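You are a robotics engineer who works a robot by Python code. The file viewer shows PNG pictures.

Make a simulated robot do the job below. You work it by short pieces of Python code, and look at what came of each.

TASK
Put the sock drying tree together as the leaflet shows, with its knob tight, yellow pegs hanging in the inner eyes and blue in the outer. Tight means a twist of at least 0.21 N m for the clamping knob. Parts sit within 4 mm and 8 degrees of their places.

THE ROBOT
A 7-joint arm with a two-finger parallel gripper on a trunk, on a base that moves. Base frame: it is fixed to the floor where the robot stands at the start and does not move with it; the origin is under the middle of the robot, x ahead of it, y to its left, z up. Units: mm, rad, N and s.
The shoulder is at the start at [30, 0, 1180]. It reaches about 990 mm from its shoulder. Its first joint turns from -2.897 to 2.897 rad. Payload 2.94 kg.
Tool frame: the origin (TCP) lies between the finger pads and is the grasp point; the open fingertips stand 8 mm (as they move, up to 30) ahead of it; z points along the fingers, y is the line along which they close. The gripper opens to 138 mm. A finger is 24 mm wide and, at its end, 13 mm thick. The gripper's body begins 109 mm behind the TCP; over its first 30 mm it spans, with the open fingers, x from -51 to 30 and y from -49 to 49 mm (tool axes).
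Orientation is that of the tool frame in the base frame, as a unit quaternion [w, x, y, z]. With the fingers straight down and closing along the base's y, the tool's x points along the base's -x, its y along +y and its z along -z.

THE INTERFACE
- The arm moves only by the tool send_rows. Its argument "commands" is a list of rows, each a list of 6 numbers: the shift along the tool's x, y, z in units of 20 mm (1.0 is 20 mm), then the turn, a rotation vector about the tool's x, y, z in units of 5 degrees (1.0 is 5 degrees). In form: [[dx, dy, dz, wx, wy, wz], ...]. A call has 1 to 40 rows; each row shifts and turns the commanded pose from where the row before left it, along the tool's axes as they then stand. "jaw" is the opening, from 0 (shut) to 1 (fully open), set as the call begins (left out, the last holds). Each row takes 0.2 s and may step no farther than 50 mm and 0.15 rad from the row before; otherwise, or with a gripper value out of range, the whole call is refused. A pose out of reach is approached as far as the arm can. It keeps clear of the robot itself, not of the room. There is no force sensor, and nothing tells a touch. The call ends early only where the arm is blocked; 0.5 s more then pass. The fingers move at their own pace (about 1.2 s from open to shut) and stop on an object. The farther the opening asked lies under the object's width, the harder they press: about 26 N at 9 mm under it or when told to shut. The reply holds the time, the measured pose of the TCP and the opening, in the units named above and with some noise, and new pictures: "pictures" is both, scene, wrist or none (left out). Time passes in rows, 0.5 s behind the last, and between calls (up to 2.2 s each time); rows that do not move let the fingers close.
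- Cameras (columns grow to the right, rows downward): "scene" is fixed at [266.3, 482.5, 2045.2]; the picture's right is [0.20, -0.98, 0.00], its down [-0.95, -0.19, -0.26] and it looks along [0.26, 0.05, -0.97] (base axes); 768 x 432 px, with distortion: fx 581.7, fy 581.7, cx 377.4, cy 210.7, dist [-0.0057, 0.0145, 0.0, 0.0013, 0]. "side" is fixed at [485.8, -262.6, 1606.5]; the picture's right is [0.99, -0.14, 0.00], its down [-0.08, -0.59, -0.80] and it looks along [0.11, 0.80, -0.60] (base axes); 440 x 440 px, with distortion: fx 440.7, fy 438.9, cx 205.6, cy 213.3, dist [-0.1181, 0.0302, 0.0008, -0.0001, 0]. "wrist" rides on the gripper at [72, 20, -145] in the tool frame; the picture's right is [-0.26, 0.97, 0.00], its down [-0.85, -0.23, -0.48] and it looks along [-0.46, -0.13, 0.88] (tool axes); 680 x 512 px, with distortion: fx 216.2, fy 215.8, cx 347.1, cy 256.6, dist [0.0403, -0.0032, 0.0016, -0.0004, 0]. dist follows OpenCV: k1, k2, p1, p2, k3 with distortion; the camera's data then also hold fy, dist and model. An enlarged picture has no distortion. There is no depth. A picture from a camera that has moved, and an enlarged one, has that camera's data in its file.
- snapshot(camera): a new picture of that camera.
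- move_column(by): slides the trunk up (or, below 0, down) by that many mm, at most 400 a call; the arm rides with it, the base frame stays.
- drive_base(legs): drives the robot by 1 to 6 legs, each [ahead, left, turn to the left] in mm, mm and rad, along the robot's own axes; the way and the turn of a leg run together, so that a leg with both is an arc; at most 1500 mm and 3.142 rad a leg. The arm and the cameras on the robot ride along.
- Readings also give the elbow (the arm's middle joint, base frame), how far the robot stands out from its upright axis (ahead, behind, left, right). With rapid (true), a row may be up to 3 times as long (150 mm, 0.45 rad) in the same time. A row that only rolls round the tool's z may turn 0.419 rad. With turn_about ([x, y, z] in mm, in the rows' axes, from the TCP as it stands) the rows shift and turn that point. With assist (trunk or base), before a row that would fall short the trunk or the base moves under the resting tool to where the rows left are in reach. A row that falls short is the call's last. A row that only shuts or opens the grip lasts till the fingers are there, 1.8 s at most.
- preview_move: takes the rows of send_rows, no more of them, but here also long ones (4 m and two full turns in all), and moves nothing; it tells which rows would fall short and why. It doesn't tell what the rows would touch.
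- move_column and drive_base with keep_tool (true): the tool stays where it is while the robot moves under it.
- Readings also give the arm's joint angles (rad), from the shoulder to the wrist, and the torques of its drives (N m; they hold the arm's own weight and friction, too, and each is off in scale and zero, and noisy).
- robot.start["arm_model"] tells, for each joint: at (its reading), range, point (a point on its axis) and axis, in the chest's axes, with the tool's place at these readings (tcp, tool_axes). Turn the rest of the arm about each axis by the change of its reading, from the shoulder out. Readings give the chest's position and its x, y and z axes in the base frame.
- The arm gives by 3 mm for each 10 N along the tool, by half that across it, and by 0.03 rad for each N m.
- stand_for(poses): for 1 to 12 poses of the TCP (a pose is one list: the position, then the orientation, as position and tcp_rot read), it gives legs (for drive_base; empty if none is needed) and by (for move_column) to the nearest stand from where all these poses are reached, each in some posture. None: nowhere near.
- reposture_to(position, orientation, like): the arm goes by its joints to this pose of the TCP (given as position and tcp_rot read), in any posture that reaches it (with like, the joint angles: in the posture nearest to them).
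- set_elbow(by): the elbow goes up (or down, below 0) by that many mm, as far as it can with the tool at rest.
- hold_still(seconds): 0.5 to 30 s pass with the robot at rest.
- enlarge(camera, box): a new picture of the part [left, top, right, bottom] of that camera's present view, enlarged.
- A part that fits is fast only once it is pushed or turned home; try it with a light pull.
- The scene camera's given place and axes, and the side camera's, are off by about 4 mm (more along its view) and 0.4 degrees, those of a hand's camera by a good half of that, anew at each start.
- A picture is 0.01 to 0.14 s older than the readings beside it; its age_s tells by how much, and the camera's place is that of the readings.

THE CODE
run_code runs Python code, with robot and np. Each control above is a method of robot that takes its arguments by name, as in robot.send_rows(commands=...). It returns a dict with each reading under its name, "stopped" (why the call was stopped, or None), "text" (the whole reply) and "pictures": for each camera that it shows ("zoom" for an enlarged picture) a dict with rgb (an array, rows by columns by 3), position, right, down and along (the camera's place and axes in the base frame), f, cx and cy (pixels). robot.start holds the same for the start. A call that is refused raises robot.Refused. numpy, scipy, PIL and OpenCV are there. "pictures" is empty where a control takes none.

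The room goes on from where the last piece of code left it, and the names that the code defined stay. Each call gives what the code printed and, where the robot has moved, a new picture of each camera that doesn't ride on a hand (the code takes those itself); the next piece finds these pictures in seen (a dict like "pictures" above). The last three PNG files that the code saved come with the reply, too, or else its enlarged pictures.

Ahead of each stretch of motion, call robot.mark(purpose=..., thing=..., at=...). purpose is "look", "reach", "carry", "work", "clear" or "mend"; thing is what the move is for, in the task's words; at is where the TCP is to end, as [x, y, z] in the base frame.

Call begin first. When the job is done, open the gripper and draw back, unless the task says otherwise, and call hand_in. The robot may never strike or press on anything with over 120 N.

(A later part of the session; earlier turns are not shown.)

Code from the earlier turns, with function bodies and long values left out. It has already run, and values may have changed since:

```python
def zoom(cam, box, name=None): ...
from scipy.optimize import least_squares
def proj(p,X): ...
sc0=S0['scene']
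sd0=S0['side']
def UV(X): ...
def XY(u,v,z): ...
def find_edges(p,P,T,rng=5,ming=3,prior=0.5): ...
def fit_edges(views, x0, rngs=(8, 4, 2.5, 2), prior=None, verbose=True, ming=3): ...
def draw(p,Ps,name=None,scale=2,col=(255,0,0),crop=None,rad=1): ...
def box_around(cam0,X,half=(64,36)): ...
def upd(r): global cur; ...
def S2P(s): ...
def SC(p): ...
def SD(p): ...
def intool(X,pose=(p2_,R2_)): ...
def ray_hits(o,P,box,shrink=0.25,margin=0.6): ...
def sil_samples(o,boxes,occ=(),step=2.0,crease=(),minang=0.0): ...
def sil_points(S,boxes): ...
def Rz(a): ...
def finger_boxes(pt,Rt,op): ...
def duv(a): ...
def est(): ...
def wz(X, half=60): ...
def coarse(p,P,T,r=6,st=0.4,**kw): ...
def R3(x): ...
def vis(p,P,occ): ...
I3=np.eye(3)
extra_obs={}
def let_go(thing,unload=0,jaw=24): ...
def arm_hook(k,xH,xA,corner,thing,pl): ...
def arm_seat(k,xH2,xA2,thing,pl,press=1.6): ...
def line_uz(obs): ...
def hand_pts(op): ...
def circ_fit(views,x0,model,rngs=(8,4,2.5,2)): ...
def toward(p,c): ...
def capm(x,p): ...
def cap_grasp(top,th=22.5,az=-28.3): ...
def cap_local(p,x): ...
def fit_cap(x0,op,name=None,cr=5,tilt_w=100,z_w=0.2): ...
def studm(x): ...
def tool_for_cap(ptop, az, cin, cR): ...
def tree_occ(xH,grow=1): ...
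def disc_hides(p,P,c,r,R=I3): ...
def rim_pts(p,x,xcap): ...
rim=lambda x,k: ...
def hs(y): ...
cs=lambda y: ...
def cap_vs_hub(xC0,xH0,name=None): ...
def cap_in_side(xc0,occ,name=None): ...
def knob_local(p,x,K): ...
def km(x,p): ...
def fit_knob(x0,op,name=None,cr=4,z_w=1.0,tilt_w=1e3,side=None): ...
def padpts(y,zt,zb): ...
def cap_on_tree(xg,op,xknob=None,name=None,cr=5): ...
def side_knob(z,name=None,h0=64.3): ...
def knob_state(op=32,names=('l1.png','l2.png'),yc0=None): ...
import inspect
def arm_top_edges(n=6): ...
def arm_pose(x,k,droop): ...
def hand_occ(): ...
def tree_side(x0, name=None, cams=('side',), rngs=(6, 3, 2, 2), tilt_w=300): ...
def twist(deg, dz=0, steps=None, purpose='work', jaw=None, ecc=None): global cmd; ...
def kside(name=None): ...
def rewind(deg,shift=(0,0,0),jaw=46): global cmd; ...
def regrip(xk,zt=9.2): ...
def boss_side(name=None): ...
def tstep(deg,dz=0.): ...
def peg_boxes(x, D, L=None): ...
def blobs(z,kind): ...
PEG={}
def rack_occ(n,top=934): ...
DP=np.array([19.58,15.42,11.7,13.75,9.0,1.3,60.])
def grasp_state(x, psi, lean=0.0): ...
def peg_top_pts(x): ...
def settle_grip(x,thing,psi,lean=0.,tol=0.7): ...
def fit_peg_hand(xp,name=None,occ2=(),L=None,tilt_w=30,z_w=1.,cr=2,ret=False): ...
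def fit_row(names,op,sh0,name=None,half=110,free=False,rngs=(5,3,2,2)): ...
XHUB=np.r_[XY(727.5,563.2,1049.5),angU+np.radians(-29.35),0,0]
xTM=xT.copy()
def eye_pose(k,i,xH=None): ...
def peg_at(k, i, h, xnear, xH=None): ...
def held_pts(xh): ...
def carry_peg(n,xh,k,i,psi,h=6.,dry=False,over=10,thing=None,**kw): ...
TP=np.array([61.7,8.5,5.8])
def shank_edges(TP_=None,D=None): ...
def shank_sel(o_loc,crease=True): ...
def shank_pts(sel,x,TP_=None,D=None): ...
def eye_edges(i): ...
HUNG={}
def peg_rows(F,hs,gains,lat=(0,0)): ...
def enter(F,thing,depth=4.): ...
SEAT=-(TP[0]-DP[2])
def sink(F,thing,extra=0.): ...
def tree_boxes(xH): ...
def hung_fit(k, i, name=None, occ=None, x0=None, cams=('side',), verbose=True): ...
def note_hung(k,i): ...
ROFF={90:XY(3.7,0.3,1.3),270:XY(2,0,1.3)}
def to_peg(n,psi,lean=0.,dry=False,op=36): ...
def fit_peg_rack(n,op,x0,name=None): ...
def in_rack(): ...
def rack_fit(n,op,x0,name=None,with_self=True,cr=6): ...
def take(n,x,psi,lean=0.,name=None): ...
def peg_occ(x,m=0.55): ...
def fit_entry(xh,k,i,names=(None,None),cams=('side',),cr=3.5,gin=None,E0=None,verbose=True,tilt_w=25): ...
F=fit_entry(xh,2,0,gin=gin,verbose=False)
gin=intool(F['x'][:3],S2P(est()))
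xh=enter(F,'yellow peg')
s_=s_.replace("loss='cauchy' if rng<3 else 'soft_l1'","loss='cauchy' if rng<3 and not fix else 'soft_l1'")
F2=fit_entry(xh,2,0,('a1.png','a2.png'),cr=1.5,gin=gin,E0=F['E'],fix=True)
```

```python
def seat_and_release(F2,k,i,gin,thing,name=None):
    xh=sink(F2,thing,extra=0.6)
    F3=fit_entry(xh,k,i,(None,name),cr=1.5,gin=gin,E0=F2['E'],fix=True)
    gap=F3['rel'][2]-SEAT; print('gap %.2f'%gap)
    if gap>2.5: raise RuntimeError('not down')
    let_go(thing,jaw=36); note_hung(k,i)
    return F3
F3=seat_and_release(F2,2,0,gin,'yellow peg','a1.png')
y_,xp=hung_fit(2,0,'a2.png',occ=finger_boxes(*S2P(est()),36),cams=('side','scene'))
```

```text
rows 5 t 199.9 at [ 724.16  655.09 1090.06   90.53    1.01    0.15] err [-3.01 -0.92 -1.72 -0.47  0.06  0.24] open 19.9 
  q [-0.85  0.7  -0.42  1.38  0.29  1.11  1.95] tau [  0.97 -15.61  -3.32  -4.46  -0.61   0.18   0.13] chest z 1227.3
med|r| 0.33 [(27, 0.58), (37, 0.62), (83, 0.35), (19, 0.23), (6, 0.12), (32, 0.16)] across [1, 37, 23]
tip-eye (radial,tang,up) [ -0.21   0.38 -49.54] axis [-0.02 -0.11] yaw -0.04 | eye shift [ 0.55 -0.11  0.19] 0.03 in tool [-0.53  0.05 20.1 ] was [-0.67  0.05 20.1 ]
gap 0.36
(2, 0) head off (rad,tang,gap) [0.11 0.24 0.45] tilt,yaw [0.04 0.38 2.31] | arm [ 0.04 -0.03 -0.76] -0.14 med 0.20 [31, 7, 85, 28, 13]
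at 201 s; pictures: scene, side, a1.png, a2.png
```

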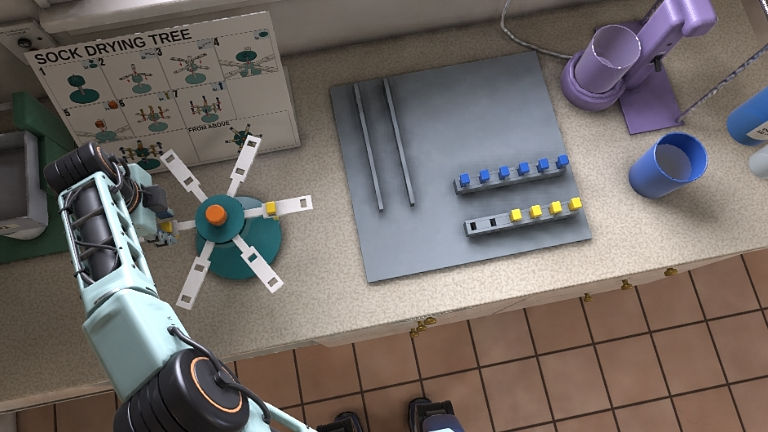

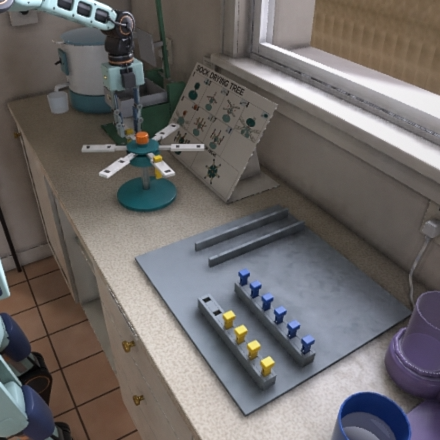

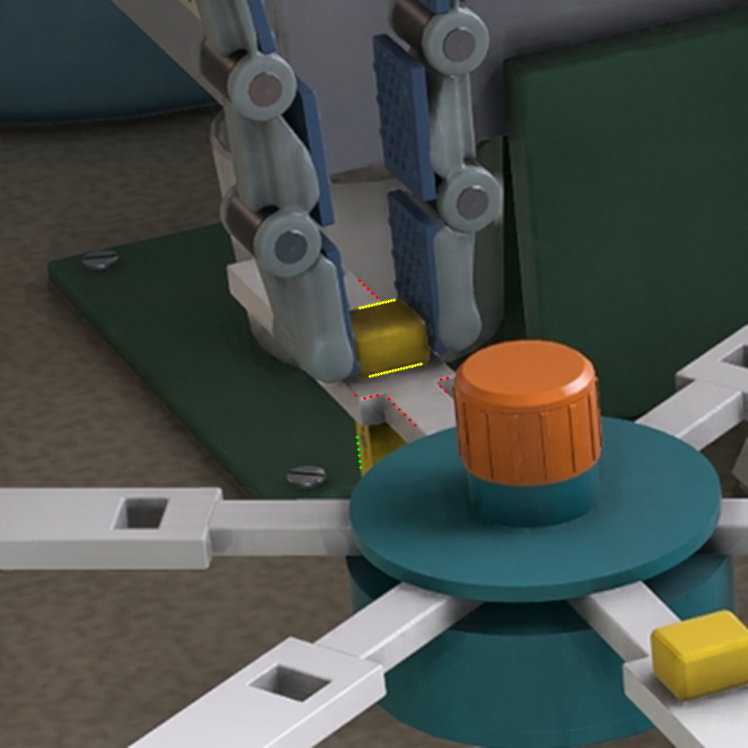

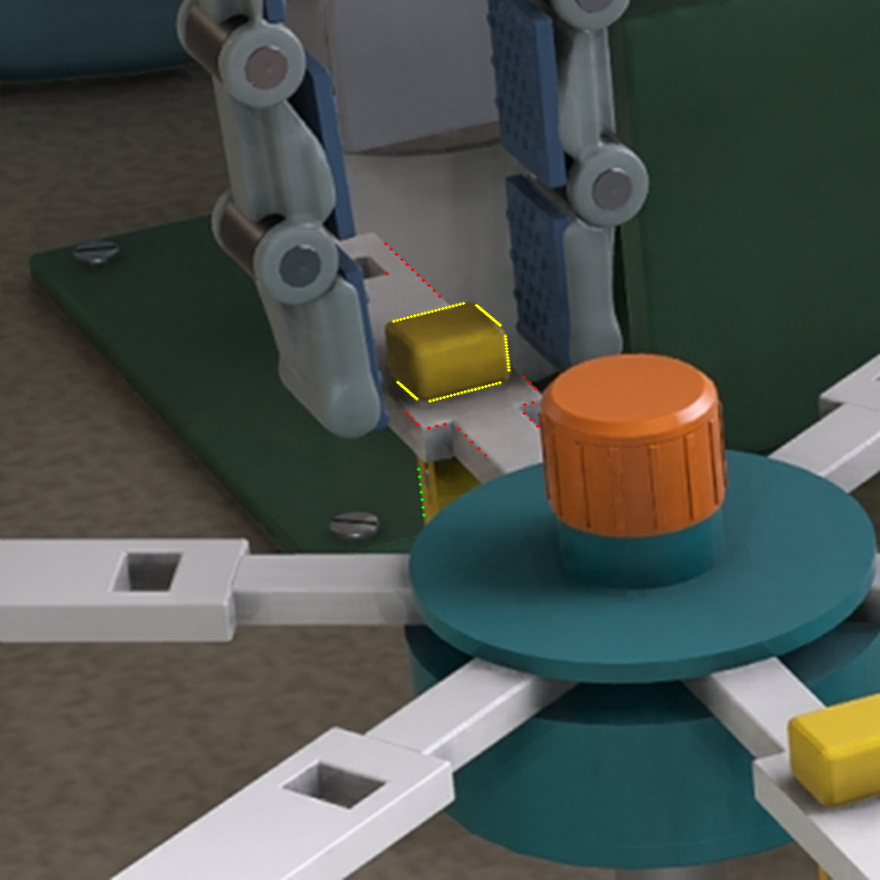

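```python
def seat_and_release(F2,k,i,gin,thing,name=None,extra=0.1):
    xh=sink(F2,thing,extra=extra)
    F3=fit_entry(xh,k,i,(None,name),cr=1.5,gin=gin,E0=F2['E'],fix=True)
    gap=F3['rel'][2]-SEAT; print('gap %.2f'%gap)
    if gap>2.0: raise RuntimeError('not down')
    let_go(thing,jaw=36); note_hung(k,i)
    return F3
def fetch(n,psi_r,k,i,psi_t,lean=0.,cams=('side',),**kw):
    global xh,gin,F
    x=to_peg(n,psi_r,lean)
    xh=take(n,x,psi_r,lean); gin=intool(xh[:3],S2P(est()))
    xh=carry_peg(n,xh,k,i,psi_t,**kw)
    F=fit_entry(xh,k,i,('a1.png','a2.png'),gin=gin,cams=cams)
XHUB[2]=1050.0
fetch('y2',90,0,0,150.65)
```

```text
rows 20 clear [('peg_y2', (3.1, 18)), ('placed2_1', (7.0, 0)), ('hang20', (7.8, 0)), ('placed2_0', (12.2, 0))]
rows 21 t 205.0 at [658.08  22.17 989.56  90.19   0.    -0.  ] err [-4.97 -1.11 -3.85 -0.31 -0.   -0.04] open 35.9 
  q [ 0.28  0.75 -0.52  1.68  0.47  0.84  0.57] tau [ -0.43 -18.37  -3.58  -5.27   0.    -0.07   0.03] chest z 1227.5
n 728 med|r| 0.30 frac<0.6: 0.80
y2 off [4.8  1.08 2.97] yaw 0.33 in tool [ 0.6  -0.28 19.37]
rows 1 t 205.8 at [658.15  22.24 989.56  90.19   0.01  -0.01] err [-4.9  -1.04 -3.84 -0.31  0.01 -0.05] open 19.8 
  q [ 0.27  0.75 -0.52  1.68  0.47  0.84  0.57] tau [  0.17 -17.98  -3.44  -5.81  -0.03  -0.01   0.01] chest z 1227.5
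corr [-0.28  0.61  0.83  0.16]
n 406 med|r| 0.24 frac<0.6: 0.96
y2 off [4.58 1.14 3.07] yaw 0.33 in tool [ 0.65 -0.5  19.26]
rows 17 clear [('placed0_1', (5.7, 16)), ('counter', (10.2, 0)), ('placed0_0', (11.9, 16)), ('peg_y3', (20.8, 0))]
rows 18 t 209.7 at [ 808.53  519.   1143.78  149.78    0.14   -0.  ] err [-0.51  0.86 -3.   -0.58 -0.06 -0.06] open 19.8 
  q [-0.46  0.68 -0.27  1.2   0.17  1.27  0.72] tau [  0.1  -19.98  -1.76  -7.49  -0.14   0.14   0.08] chest z 1226.8
med|r| 0.26 [(76, 0.36), (45, 0.19), (37, 0.77), (83, 0.21), (150, 0.28), (65, 0.19)] across [18, 14, 37, 19]
tip-eye (radial,tang,up) [ 0.87 -0.03  6.38] axis [-0.19  0.73] yaw -0.92 | eye shift [-0.7  -0.18 -0.52] 0.33 in tool [ 0.52  0.35 19.41] was [ 0.65  0.1  19.26]
at 210 s; pictures: scene, side, a1.png, a2.png
```

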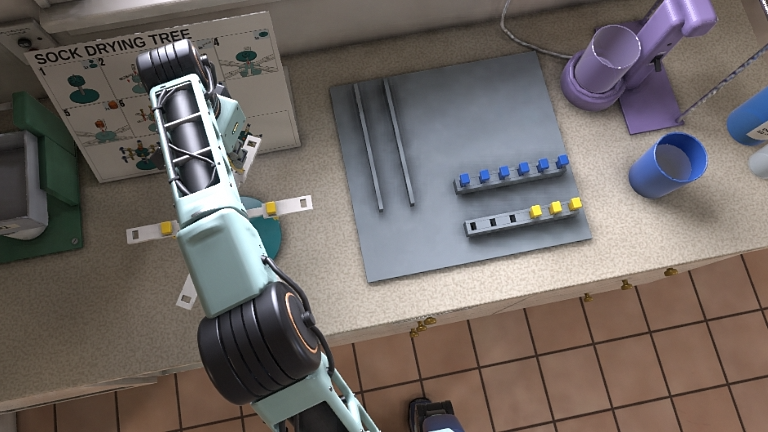

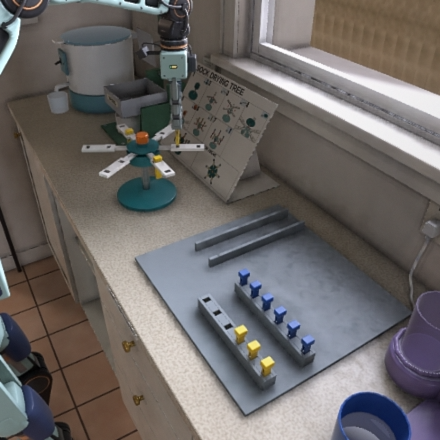

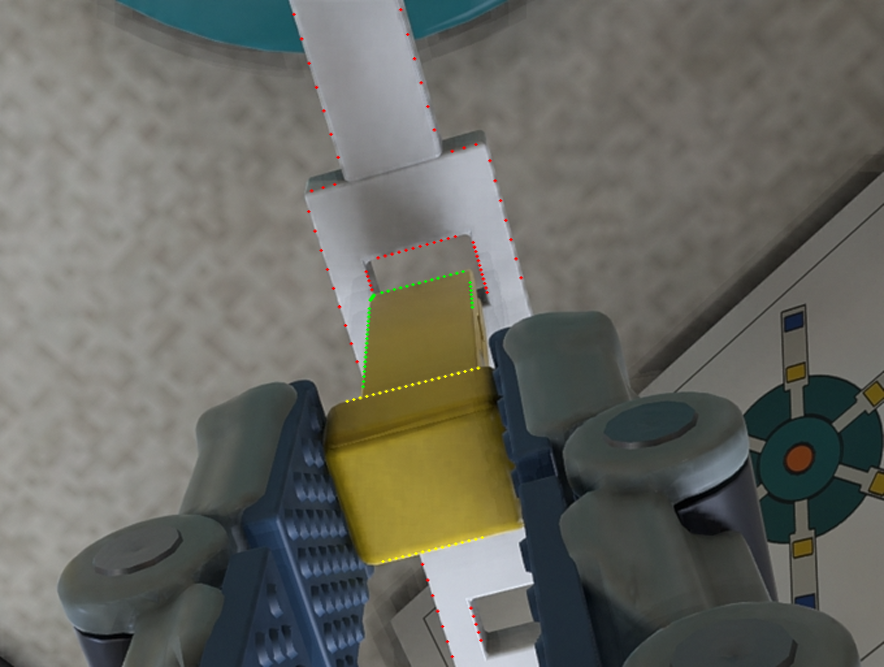

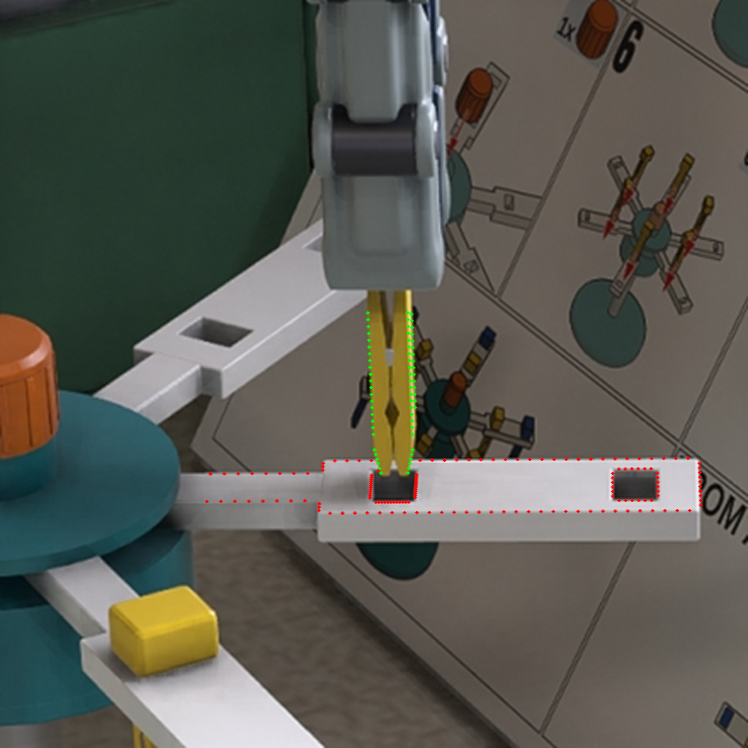

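```python
pm,Re=eye_pose(0,0,xTM)
z=SD(zoom('side',box_around(sd0,pm+[0,0,14],(13,13))))
y=F['y']; x=F['x'].copy(); x[:3]+=y[10:13]; E=F['E'].copy(); E[:3]+=y[10:13]
sel=shank_sel(R3(x[3:]).T@(np.array(z['position'])-x[:3])); Pe,Te=eye_edges(0)
draw(z,[shank_pts(sel,x)[0],E[:3]+Pe@Rz(E[3]).T],'a1.png',scale=2.4,rad=1.5)
# direct: lateral offset of shank edges and eye edges in this one picture
near=(np.linalg.norm(Pe[:,:2],axis=1)<10)&(np.abs(Te[:,1])>0.5)
ye=fit_edges([lambda d:(z,E[:3]+(Pe[near]*[1+d[1]/10.45,1,1]+[d[0],0,0])@Rz(E[3]).T,Te[near]@Rz(E[3]).T)],[0,0],rngs=(4,3,3))
def f(d):
    x2=x.copy(); x2[:3]+=Re[:,0]*d[0]; D=DP.copy(); D[4]+=d[1]; P,T=shank_pts(sel,x2,TP+[0,d[2],d[3]],D); return z,P[kk],T[kk]
P=shank_pts(sel,x)[0]; kk=(P[:,2]<pm[2]+38)&(np.abs(shank_pts(sel,x)[1][:,2])>0.7)
ys=fit_edges([f],[0,0,0,0],rngs=(5,4,3),prior=lambda d:d[2:]*0.3)
print(ye,ys)
```

```text
n 24 med|r| 0.36 [24] of [24]
n 50 med|r| 0.24 [48] of [51]
[ 0.2  -0.55] [-0.03 -0.   -1.27  0.04]
at 210 s; pictures: a1.png
```

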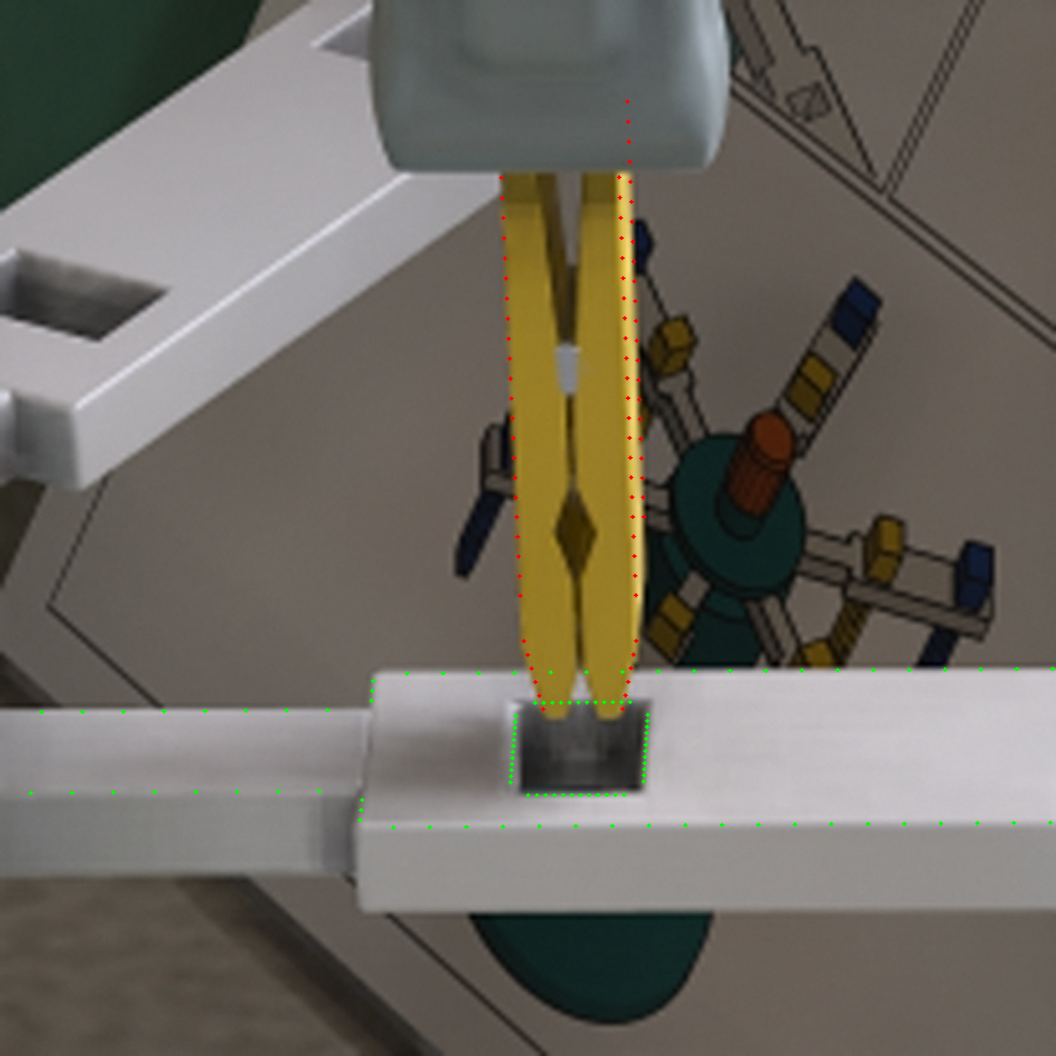

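```python
TP[:]=[61.6,6,6.0]
def hang(k,i,thing,cams=('side',),names=('b1.png','b2.png'),extra=0.1):
    global xh,gin,F2,F3
    gin=intool(F['x'][:3],S2P(est()))
    if F['med']>0.5 or F['nac'][0]<6 or not 3<F['rel'][2]<11: raise RuntimeError('fit doubtful')
    xh=enter(F,thing)
    F2=fit_entry(xh,k,i,names,cr=1.5,gin=gin,E0=F['E'],fix=True,cams=cams)
    if F2['rel'][2]>-2.3 or F2['med']>0.6: raise RuntimeError('not entered')
    F3=seat_and_release(F2,k,i,gin,thing,extra=extra)
hang(0,0,'yellow peg')
y_,xp=hung_fit(0,0,'b3.png',occ=finger_boxes(*S2P(est()),36))
```

```text
rows 4 t 210.7 at [ 807.08  517.13 1133.47  150.7     0.4     0.62] err [-1.01 -0.64 -2.94 -0.4   0.05 -0.02] open 19.8 
  q [-0.46  0.67 -0.26  1.25  0.18  1.23  0.7 ] tau [ -0.53 -19.68  -1.19  -6.12   0.11   0.45   0.08] chest z 1228.4
med|r| 0.18 [(43, 0.19), (28, 0.3), (37, 1.06), (55, 0.18), (112, 0.19), (38, 0.1)] across [6, 0, 37, 8]
tip-eye (radial,tang,up) [-0.58 -0.59 -4.15] axis [-0.04  0.14] yaw -0.04 | eye shift [ 0.06  0.08 -0.37] 0.19 in tool [ 0.55  0.35 19.41] was [ 0.52  0.35 19.41]
rows 5 t 212.0 at [ 806.85  517.34 1086.89  150.77    0.22    0.75] err [-2.01 -0.56 -3.67 -0.35 -0.14  0.03] open 19.8 
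  q [-0.45  0.72 -0.25  1.3   0.19  1.14  0.69] tau [  0.34 -19.7   -1.68  -6.87  -0.03  -0.13   0.  ] chest z 1228.5
med|r| 0.18 [(24, 0.58), (37, 0.33), (52, 0.13), (94, 0.2), (41, 0.13)] across [6, 37, 14]
tip-eye (radial,tang,up) [  0.04  -0.14 -49.27] axis [-0.01  0.07] yaw 0.27 | eye shift [ 0.07  0.23 -1.1 ] -0.10 in tool [ 0.57  0.35 19.41] was [ 0.52  0.35 19.41]
gap 0.63
(0, 0) head off (rad,tang,gap) [ 0.14  0.01 -0.17] tilt,yaw [ 0.08 -0.07  0.63] | arm [ 0.28  0.73 -1.15] -0.30 med 0.15 [93, 40]
at 213 s; pictures: scene, side, b1.png, b2.png, b3.png
```

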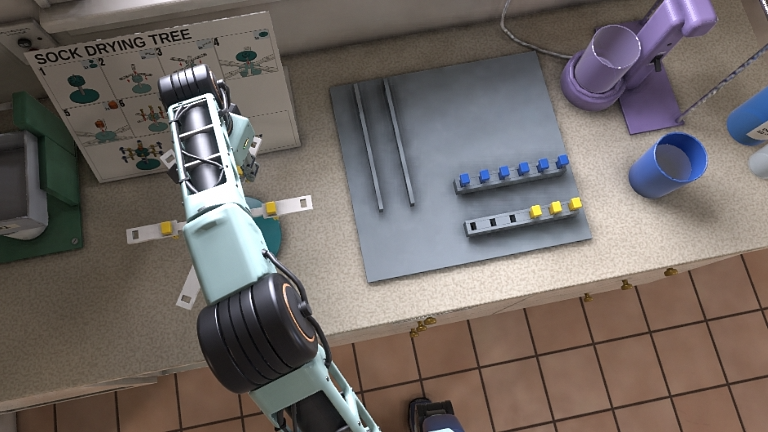

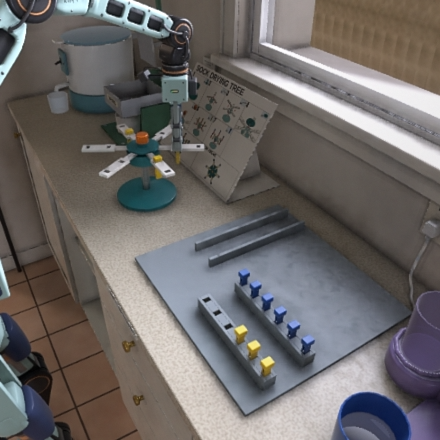

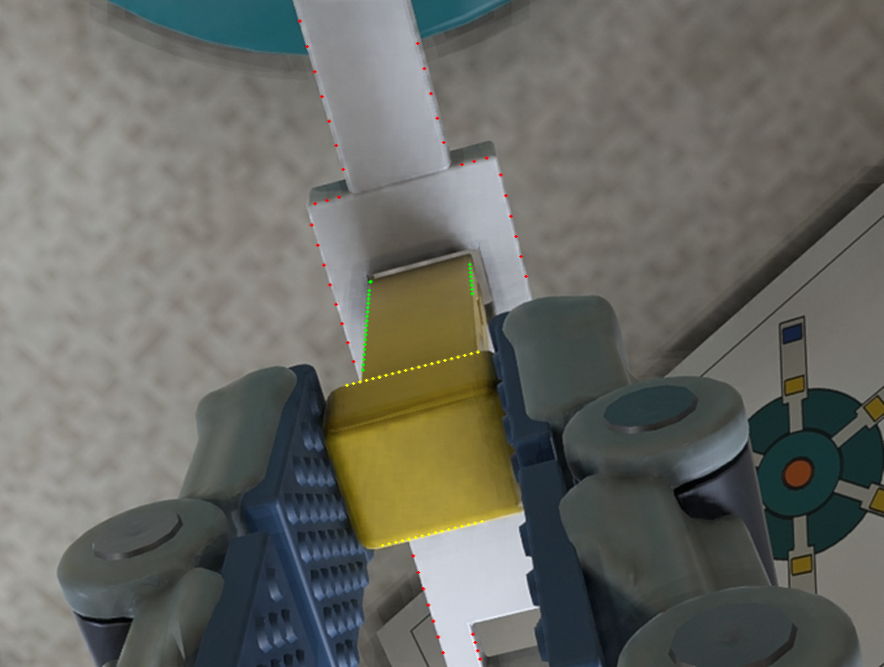

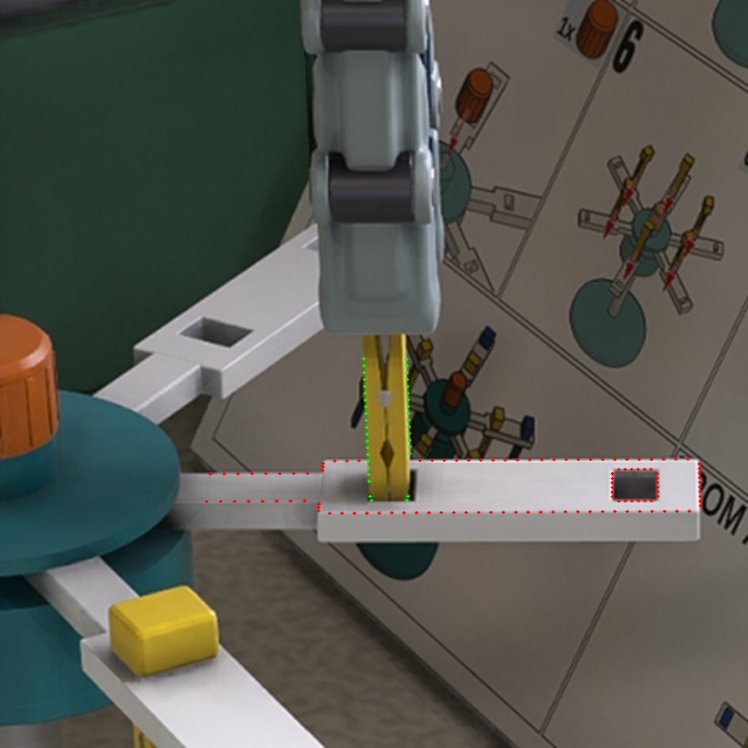

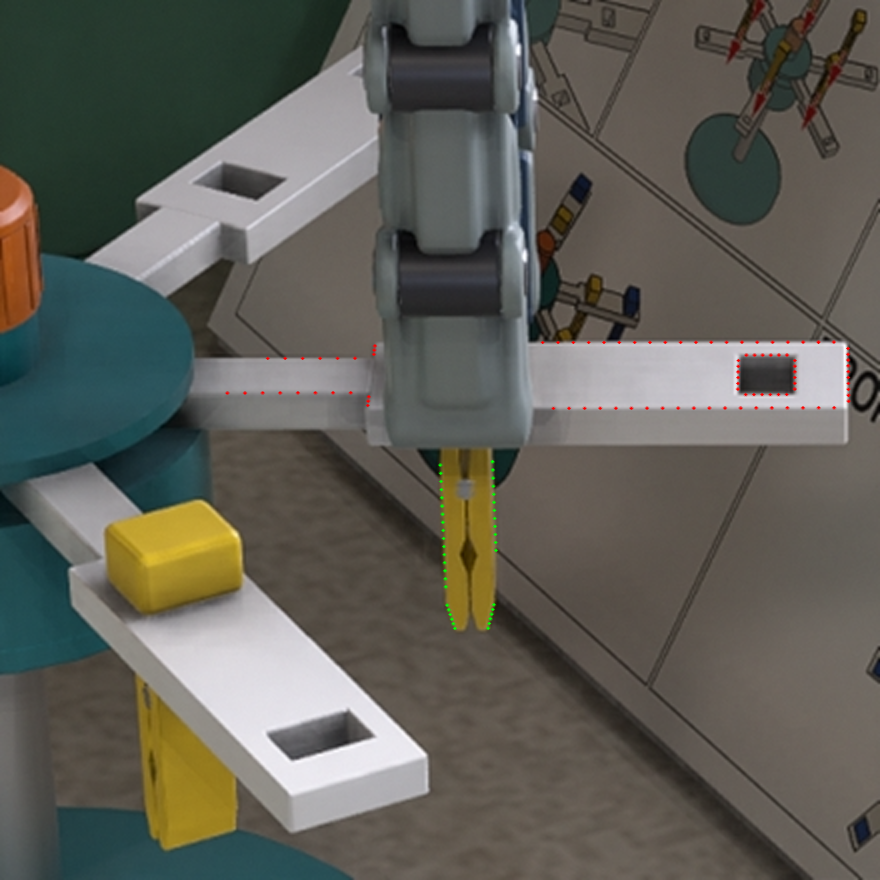

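```python
for n in in_rack(): 
    c,R,h=extra_obs['peg_'+n]; extra_obs['peg_'+n]=(PEG[n][:3]+XY(4.5,0.7,2.3)-[0,0,17],R,h)
fetch('y3',90,3,0,150.65)
```

```text
rows 17 clear [('placed0_1', (6.5, 0)), ('peg_y3', (7.8, 16)), ('hang00', (8.1, 0)), ('placed0_0', (12.3, 0))]
rows 18 t 216.5 at [658.36 -16.87 989.9   90.32  -0.05   0.14] err [-4.85 -0.4  -4.01 -0.18 -0.06  0.1 ] open 36.0 
  q [ 0.35  0.8  -0.51  1.57  0.47  0.9   0.53] tau [  0.07 -19.16  -3.45  -5.43   0.03  -0.07   0.01] chest z 1228.6
n 712 med|r| 0.28 frac<0.6: 0.80
y3 off [ 5.33 -0.05  2.39] yaw 0.24 in tool [-0.9   0.41 20.45]
rows 1 t 217.3 at [658.4  -16.77 989.8   90.32  -0.05   0.14] err [-4.81 -0.31 -4.11 -0.18 -0.06  0.1 ] open 20.1 
  q [ 0.35  0.8  -0.51  1.57  0.47  0.9   0.53] tau [  0.08 -19.07  -3.23  -5.99  -0.03   0.1    0.05] chest z 1228.6
corr [ 0.42 -0.89 -0.24  0.12]
n 417 med|r| 0.22 frac<0.6: 0.95
y3 off [5.16 0.07 2.7 ] yaw 0.24 in tool [-0.78  0.23 20.14]
rows 19 clear [('placed3_1', (5.7, 18)), ('counter', (10.0, 0)), ('placed3_0', (11.9, 18)), ('peg_y4', (20.6, 0))]
rows 20 t 221.7 at [ 647.59  609.12 1143.91  150.12    0.19   -0.09] err [ 0.34  0.   -3.75 -0.34 -0.01 -0.15] open 20.1 
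  q [-0.71  0.37 -0.16  1.69  0.06  1.08  1.05] tau [  0.14 -15.77  -0.81  -6.84  -0.01  -0.05   0.  ] chest z 1228.1
med|r| 0.24 [(62, 0.31), (46, 0.16), (37, 0.7), (118, 0.21), (150, 0.34), (88, 0.16)] across [12, 14, 37, 34]
tip-eye (radial,tang,up) [-1.42 -0.55  5.03] axis [0.43 0.25] yaw -0.70 | eye shift [-1.01  0.33  0.72] 0.14 in tool [-0.7   0.18 20.39] was [-0.78  0.1  20.14]
at 222 s; pictures: scene, side, a1.png, a2.png
```

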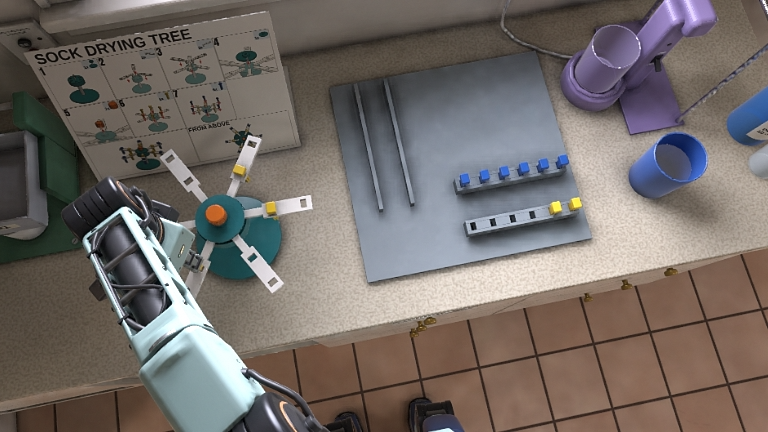

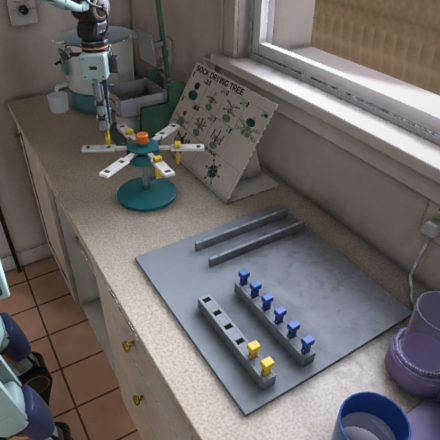

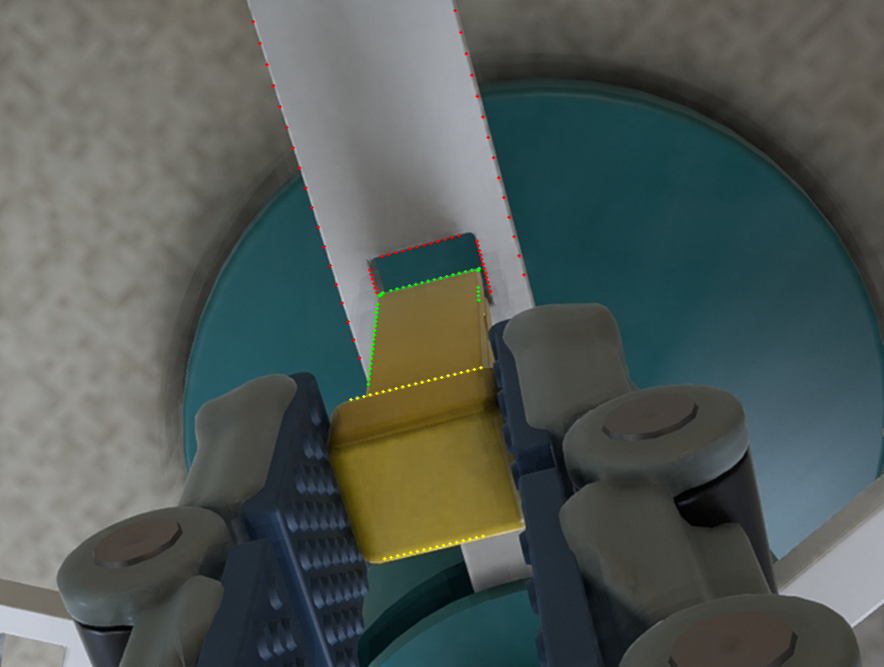

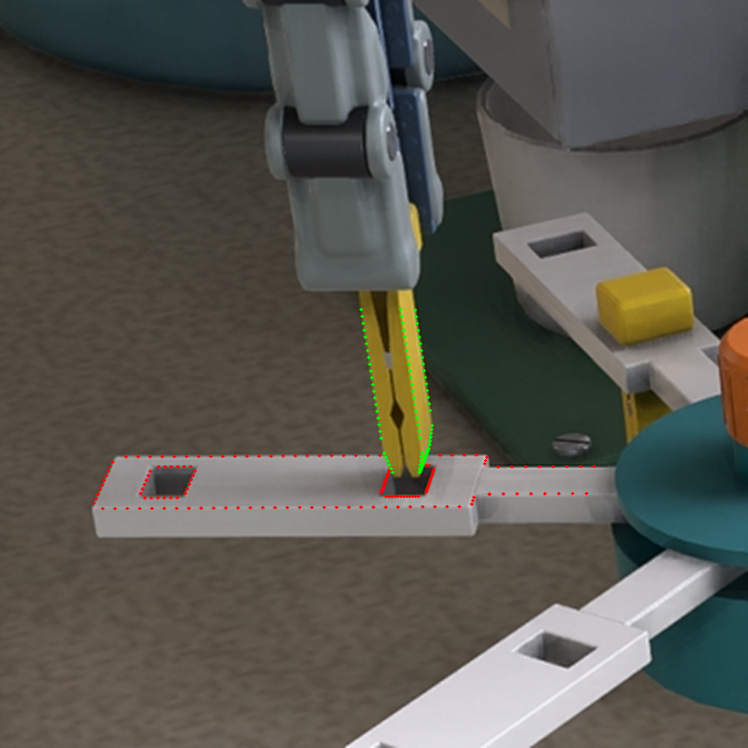

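```python
hang(3,0,'yellow peg')
y_,xp=hung_fit(3,0,'b3.png',occ=finger_boxes(*S2P(est()),36))
x=to_peg('y4',270,dry=True)
```

```text
rows 4 t 222.9 at [ 646.8   609.62 1135.72  150.48    0.18   -0.21] err [ 0.49  0.28 -2.92 -0.54  0.38 -0.25] open 20.1 
  q [-0.72  0.38 -0.15  1.7   0.06  1.06  1.05] tau [ -0.08 -15.06  -0.63  -7.62   0.02   0.     0.06] chest z 1229.2
med|r| 0.36 [(33, 0.75), (26, 0.19), (37, 0.74), (88, 0.41), (111, 0.39), (59, 0.17)] across [0, 0, 37, 22]
tip-eye (radial,tang,up) [ 0.55 -0.61 -4.82] axis [0.09 0.05] yaw -0.06 | eye shift [-0.82 -0.48  1.54] 0.05 in tool [-0.72  0.18 20.39] was [-0.7   0.18 20.39]
rows 5 t 224.2 at [ 645.62  607.34 1090.33  150.55    0.13   -0.16] err [-0.93 -1.2  -3.12 -0.5   0.38 -0.21] open 20.1 
  q [-0.71  0.44 -0.15  1.76  0.07  0.95  1.04] tau [  0.24 -15.28  -0.59  -6.65  -0.06  -0.04   0.  ] chest z 1229.3
med|r| 0.27 [(19, 1.0), (37, 0.33), (81, 0.29), (91, 0.39), (71, 0.19)] across [1, 37, 23]
tip-eye (radial,tang,up) [ -0.12   0.05 -48.73] axis [0.05 0.03] yaw -0.44 | eye shift [-0.84 -0.41  0.27] 0.47 in tool [-0.78  0.18 20.39] was [-0.7   0.18 20.39]
gap 1.17
(3, 0) head off (rad,tang,gap) [ 0.46  0.01 -0.61] tilt,yaw [-1.26 -0.09 -0.1 ] | arm [-0.04  1.09  0.  ] 0.15 med 0.18 [89, 68]
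rows 20 clear [('peg_y4', (5.7, 19)), ('hang30', (7.1, 0)), ('placed3_1', (8.2, 0)), ('placed3_0', (13.1, 0))]
at 225 s; pictures: scene, side, b1.png, b2.png, b3.png
```

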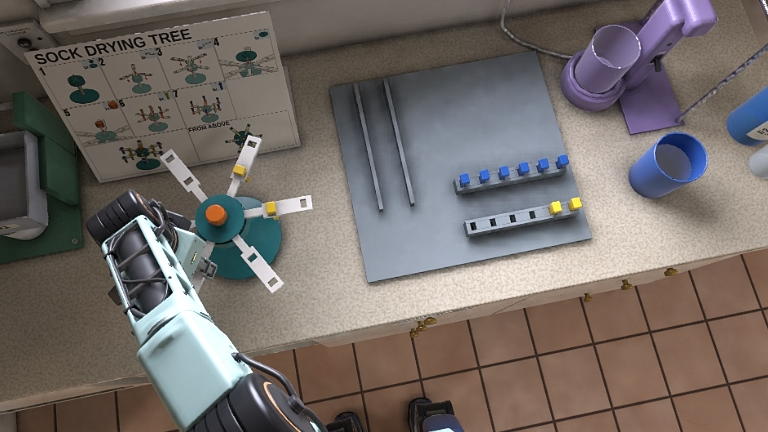

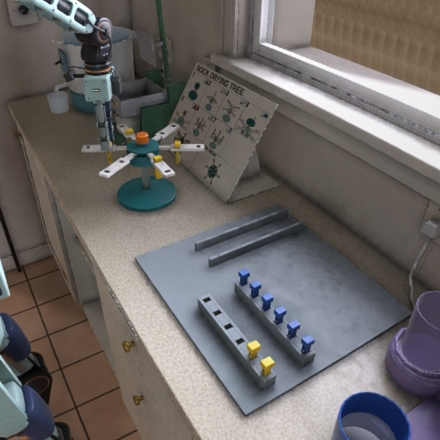

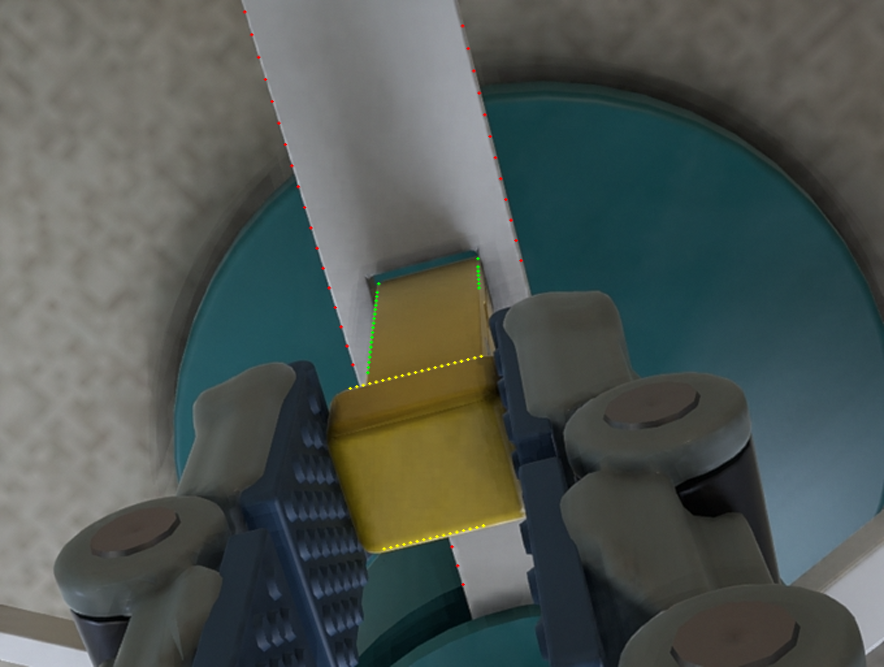

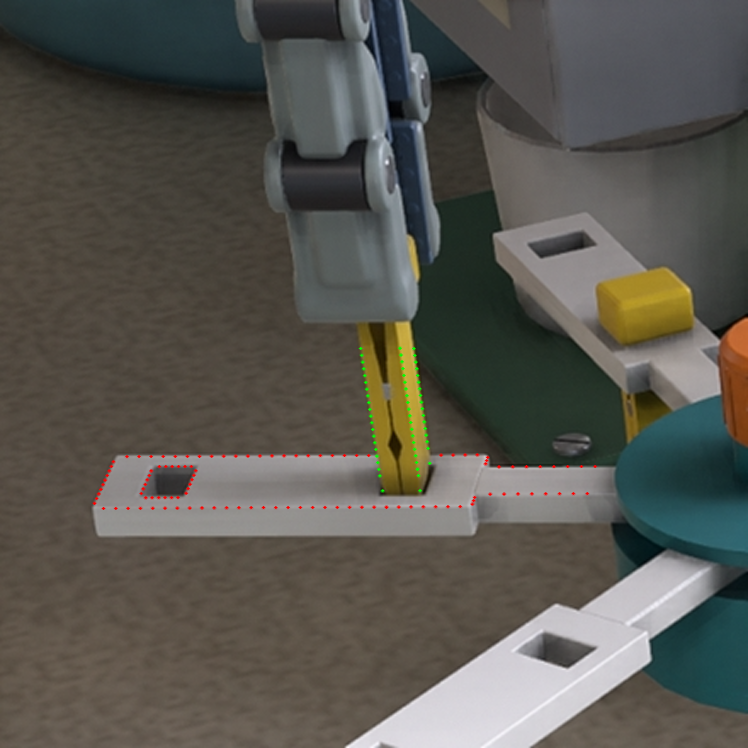

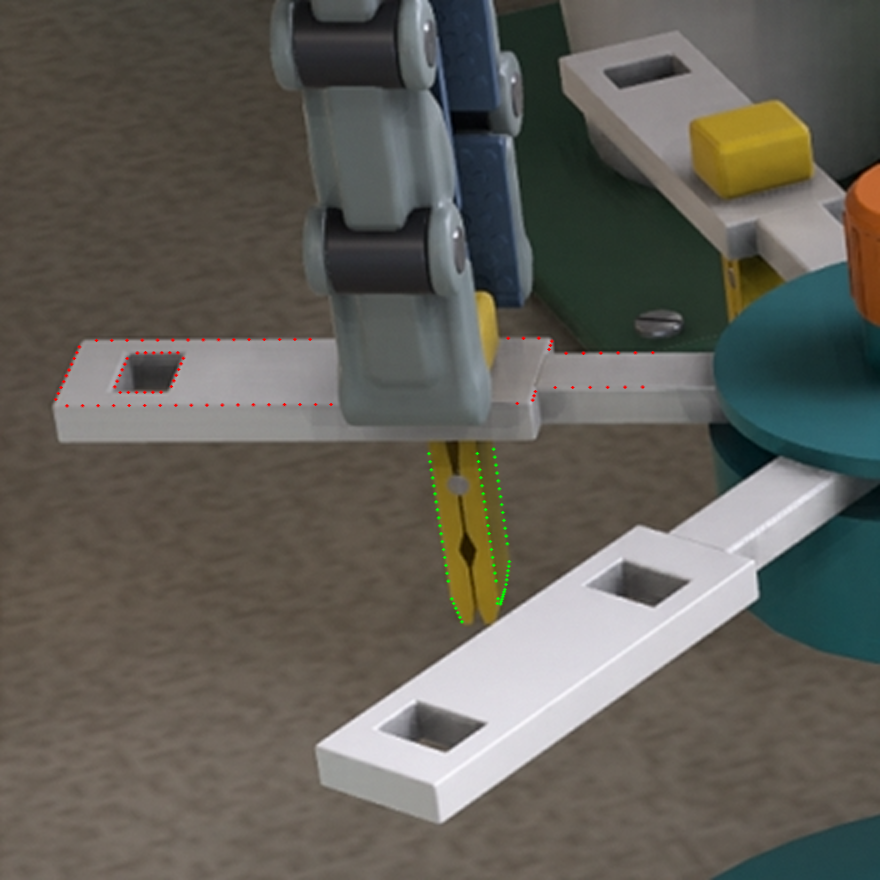

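```python
ROFF[270]=XY(4.5,0.5,2.5)
fetch('y4',270,4,0,210.65)
```

```text
rows 20 clear [('hang30', (7.1, 0)), ('placed3_1', (8.2, 0)), ('peg_y4', (8.2, 19)), ('placed3_0', (13.1, 0))]
rows 21 t 229.5 at [660.71 -56.83 990.62 270.08  -0.03  -0.1 ] err [-2.44  0.15 -3.16 -0.42 -0.04 -0.14] open 36.0 
  q [ 0.71  0.8  -0.07  1.44  0.06  0.9  -2.37] tau [  0.41 -20.87  -0.41  -6.27  -0.1   -0.12   0.04] chest z 1228.9
n 484 med|r| 0.34 frac<0.6: 0.64
y4 off [4.3  1.11 0.57] yaw 0.20 in tool [-0.61  0.2  22.12]
rows 1 t 230.9 at [660.74 -53.84 989.   269.98  -0.05  -0.11] err [-2.21  2.53 -2.85 -0.61 -0.06 -0.15] open 20.1 
  q [ 0.71  0.8  -0.07  1.45  0.06  0.9  -2.37] tau [  0.21 -20.41  -0.69  -7.13   0.01   0.03  -0.02] chest z 1228.9
corr [-0.2   0.61 -1.93  0.1 ]
n 322 med|r| 0.21 frac<0.6: 0.76
y4 off [ 4.55  0.02 -0.18] yaw 0.40 in tool [ 1.11 -0.24 20.96]
rows 18 clear [('placed4_1', (5.7, 17)), ('counter', (7.0, 0)), ('placed4_0', (11.9, 17)), ('peg_y5', (20.8, 0))]
rows 19 t 235.0 at [ 648.58  516.35 1143.81  210.13    0.21    0.26] err [-1.57 -0.82 -4.67 -0.26  0.32  0.06] open 20.1 
  q [-0.32  0.26  0.11  1.85 -0.03  1.03 -0.1 ] tau [ -0.14 -12.66   0.45  -6.89  -0.13  -0.07   0.1 ] chest z 1227.5
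med|r| 0.16 [(56, 0.29), (49, 0.15), (38, 0.28), (114, 0.16), (147, 0.45), (94, 0.12), (17, 0.09)] across [12, 14, 38, 34]
tip-eye (radial,tang,up) [ 1.07 -0.36  5.87] axis [-0.12  0.29] yaw 0.30 | eye shift [ 1.11  0.37 -0.73] 0.11 in tool [ 0.9  -0.1  21.82] was [ 1.11  0.1  20.96]
at 235 s; pictures: scene, side, a1.png, a2.png
```

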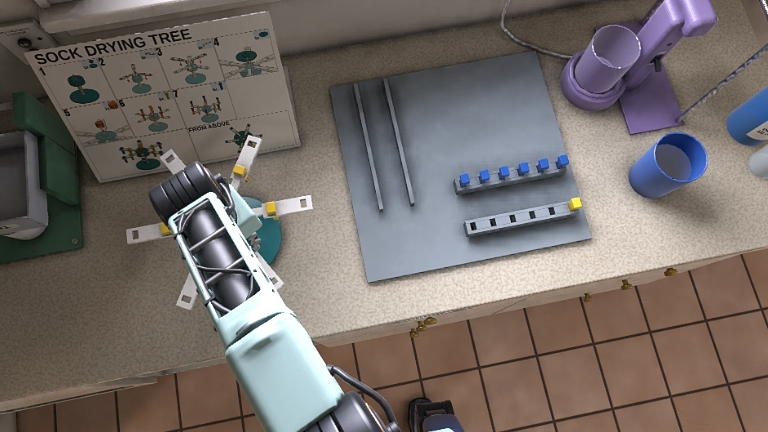

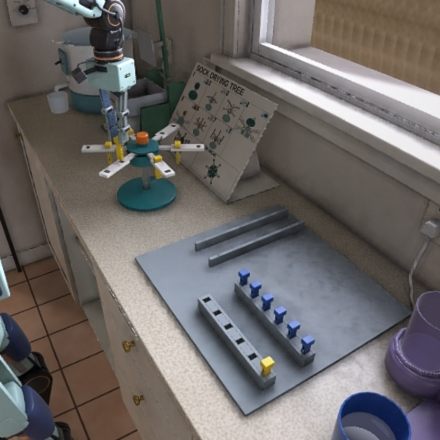

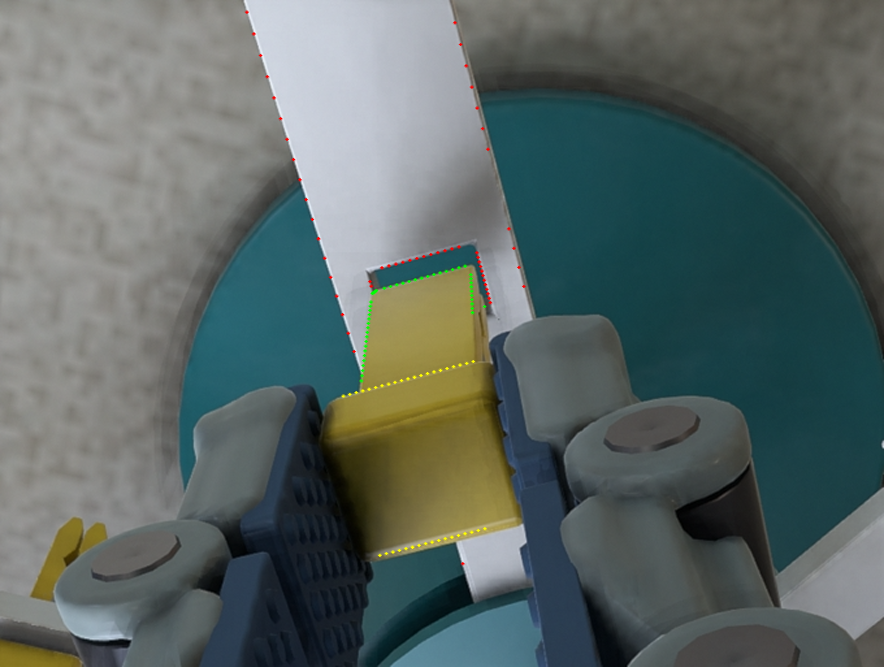

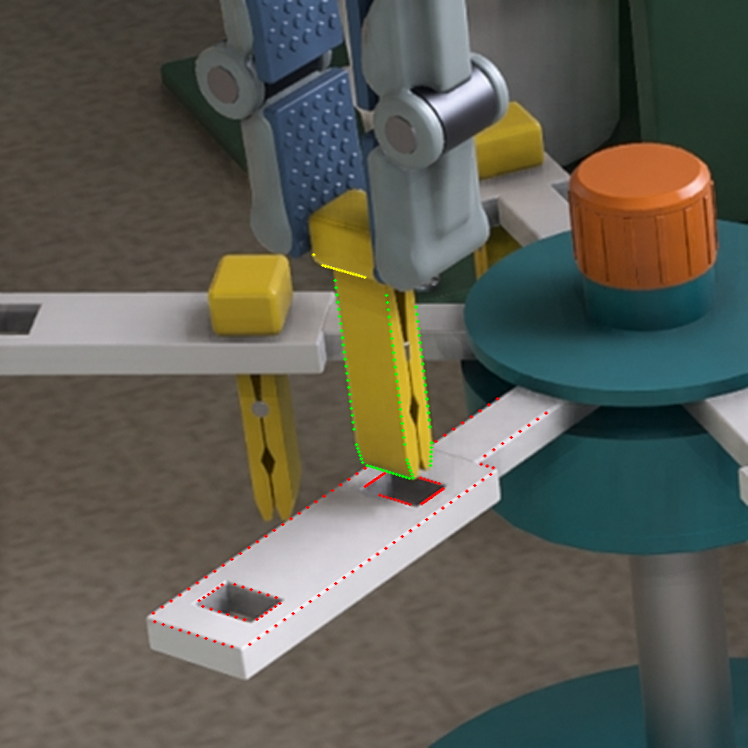

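```python
hang(4,0,'yellow peg',names=(None,None))
y_,xp=hung_fit(4,0,'b3.png',occ=finger_boxes(*S2P(est()),36))
fetch('y5',270,1,0,210.65)
```

```text
rows 4 t 236.2 at [ 650.57  518.19 1136.07  209.74    0.05   -0.15] err [-0.39  0.57 -2.54 -0.41 -0.03 -0.2 ] open 20.1 
  q [-0.32  0.28  0.1   1.85 -0.04  1.01 -0.08] tau [ -0.36 -13.98   0.34  -6.61  -0.1   -0.05   0.1 ] chest z 1227.5
med|r| 0.18 [(29, 0.61), (31, 0.23), (38, 0.28), (89, 0.2), (107, 0.71), (71, 0.08), (16, 0.14)] across [0, 0, 38, 22]
tip-eye (radial,tang,up) [-0.72  0.06 -2.55] axis [-0.02  0.06] yaw -0.07 | eye shift [ 0.46  0.06 -2.18] 0.24 in tool [ 0.9  -0.1  21.82] was [ 0.9  -0.1  21.82]
rows 5 t 237.6 at [ 649.64  519.27 1088.23  209.85    0.16   -0.1 ] err [-0.64  1.93 -2.93 -0.34  0.05 -0.13] open 20.1 
  q [-0.33  0.34  0.1   1.92 -0.05  0.89 -0.07] tau [  0.2  -12.43   0.26  -6.17   0.02  -0.09  -0.01] chest z 1227.6
med|r| 0.17 [(28, 0.75), (38, 0.64), (79, 0.15), (79, 0.38), (76, 0.14), (17, 0.16)] across [1, 38, 23]
tip-eye (radial,tang,up) [  0.29  -0.8  -49.88] axis [-0.01  0.03] yaw -0.18 | eye shift [ 1.14 -0.47 -2.3 ] 0.38 in tool [ 0.89 -0.11 21.82] was [ 0.9  -0.1  21.82]
gap 0.02
(4, 0) head off (rad,tang,gap) [ 0.76 -0.14  0.51] tilt,yaw [ 0.41 -0.44 -0.81] | arm [ 0.03 -0.38 -0.64] 0.51 med 0.22 [78, 70, 70]
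rows 19 clear [('placed4_1', (6.7, 0)), ('peg_y5', (8.1, 18)), ('hang40', (8.1, 0)), ('placed4_0', (11.9, 0))]
rows 20 t 242.8 at [658.84 -96.19 991.42 270.02   0.24  -0.01] err [-4.47  0.5  -1.19 -0.48  0.24 -0.05] open 36.0 
  q [ 0.81  0.87  0.    1.31  0.    0.96 -2.39] tau [ -0.2  -21.87  -0.26  -6.57  -0.05  -0.08   0.11] chest z 1227.7
n 275 med|r| 0.28 frac<0.6: 0.74
y5 off [ 6.18  2.1  -2.12] yaw -0.04 in tool [-1.21 -1.81 23.66]
rows 1 t 244.1 at [659.77 -93.88 987.97 270.04   0.22   0.03] err [-5.35  1.58 -1.18 -0.44  0.22 -0.01] open 20.0 
  q [ 0.81  0.87  0.    1.31  0.    0.96 -2.38] tau [ -0.32 -20.26  -0.26  -7.27  -0.06  -0.02   0.02] chest z 1227.7
corr [ 1.8   1.23 -3.46 -0.02]
n 141 med|r| 0.12 frac<0.6: 0.79
y5 off [ 6.93  1.56 -2.13] yaw 0.07 in tool [ 0.56 -0.74 20.21]
rows 21 clear [('counter', (5.1, 0)), ('placed1_1', (5.7, 20)), ('hang00', (10.6, 16)), ('placed1_0', (11.9, 20))]
rows 22 t 248.9 at [ 806.91  611.13 1144.78  210.45   -0.19    0.19] err [-1.21  0.35 -2.95 -0.15 -0.08 -0.01] open 20.0 
  q [-0.44  0.78  0.01  1.    0.    1.36 -0.09] tau [  0.3  -21.42  -0.07  -7.8   -0.07   0.05  -0.01] chest z 1227.6
med|r| 0.23 [(63, 0.29), (46, 0.16), (38, 0.37), (72, 0.16), (152, 0.31), (91, 0.15), (25, 0.12)] across [19, 14, 38, 21]
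tip-eye (radial,tang,up) [-2.11  1.42  8.4 ] axis [ 0.06 -0.25] yaw 0.48 | eye shift [ 0.71 -0.67  1.23] -0.08 in tool [ 2.35  0.33 16.58] was [ 0.56  0.1  20.21]
at 249 s; pictures: scene, side, b3.png, a1.png, a2.png
```

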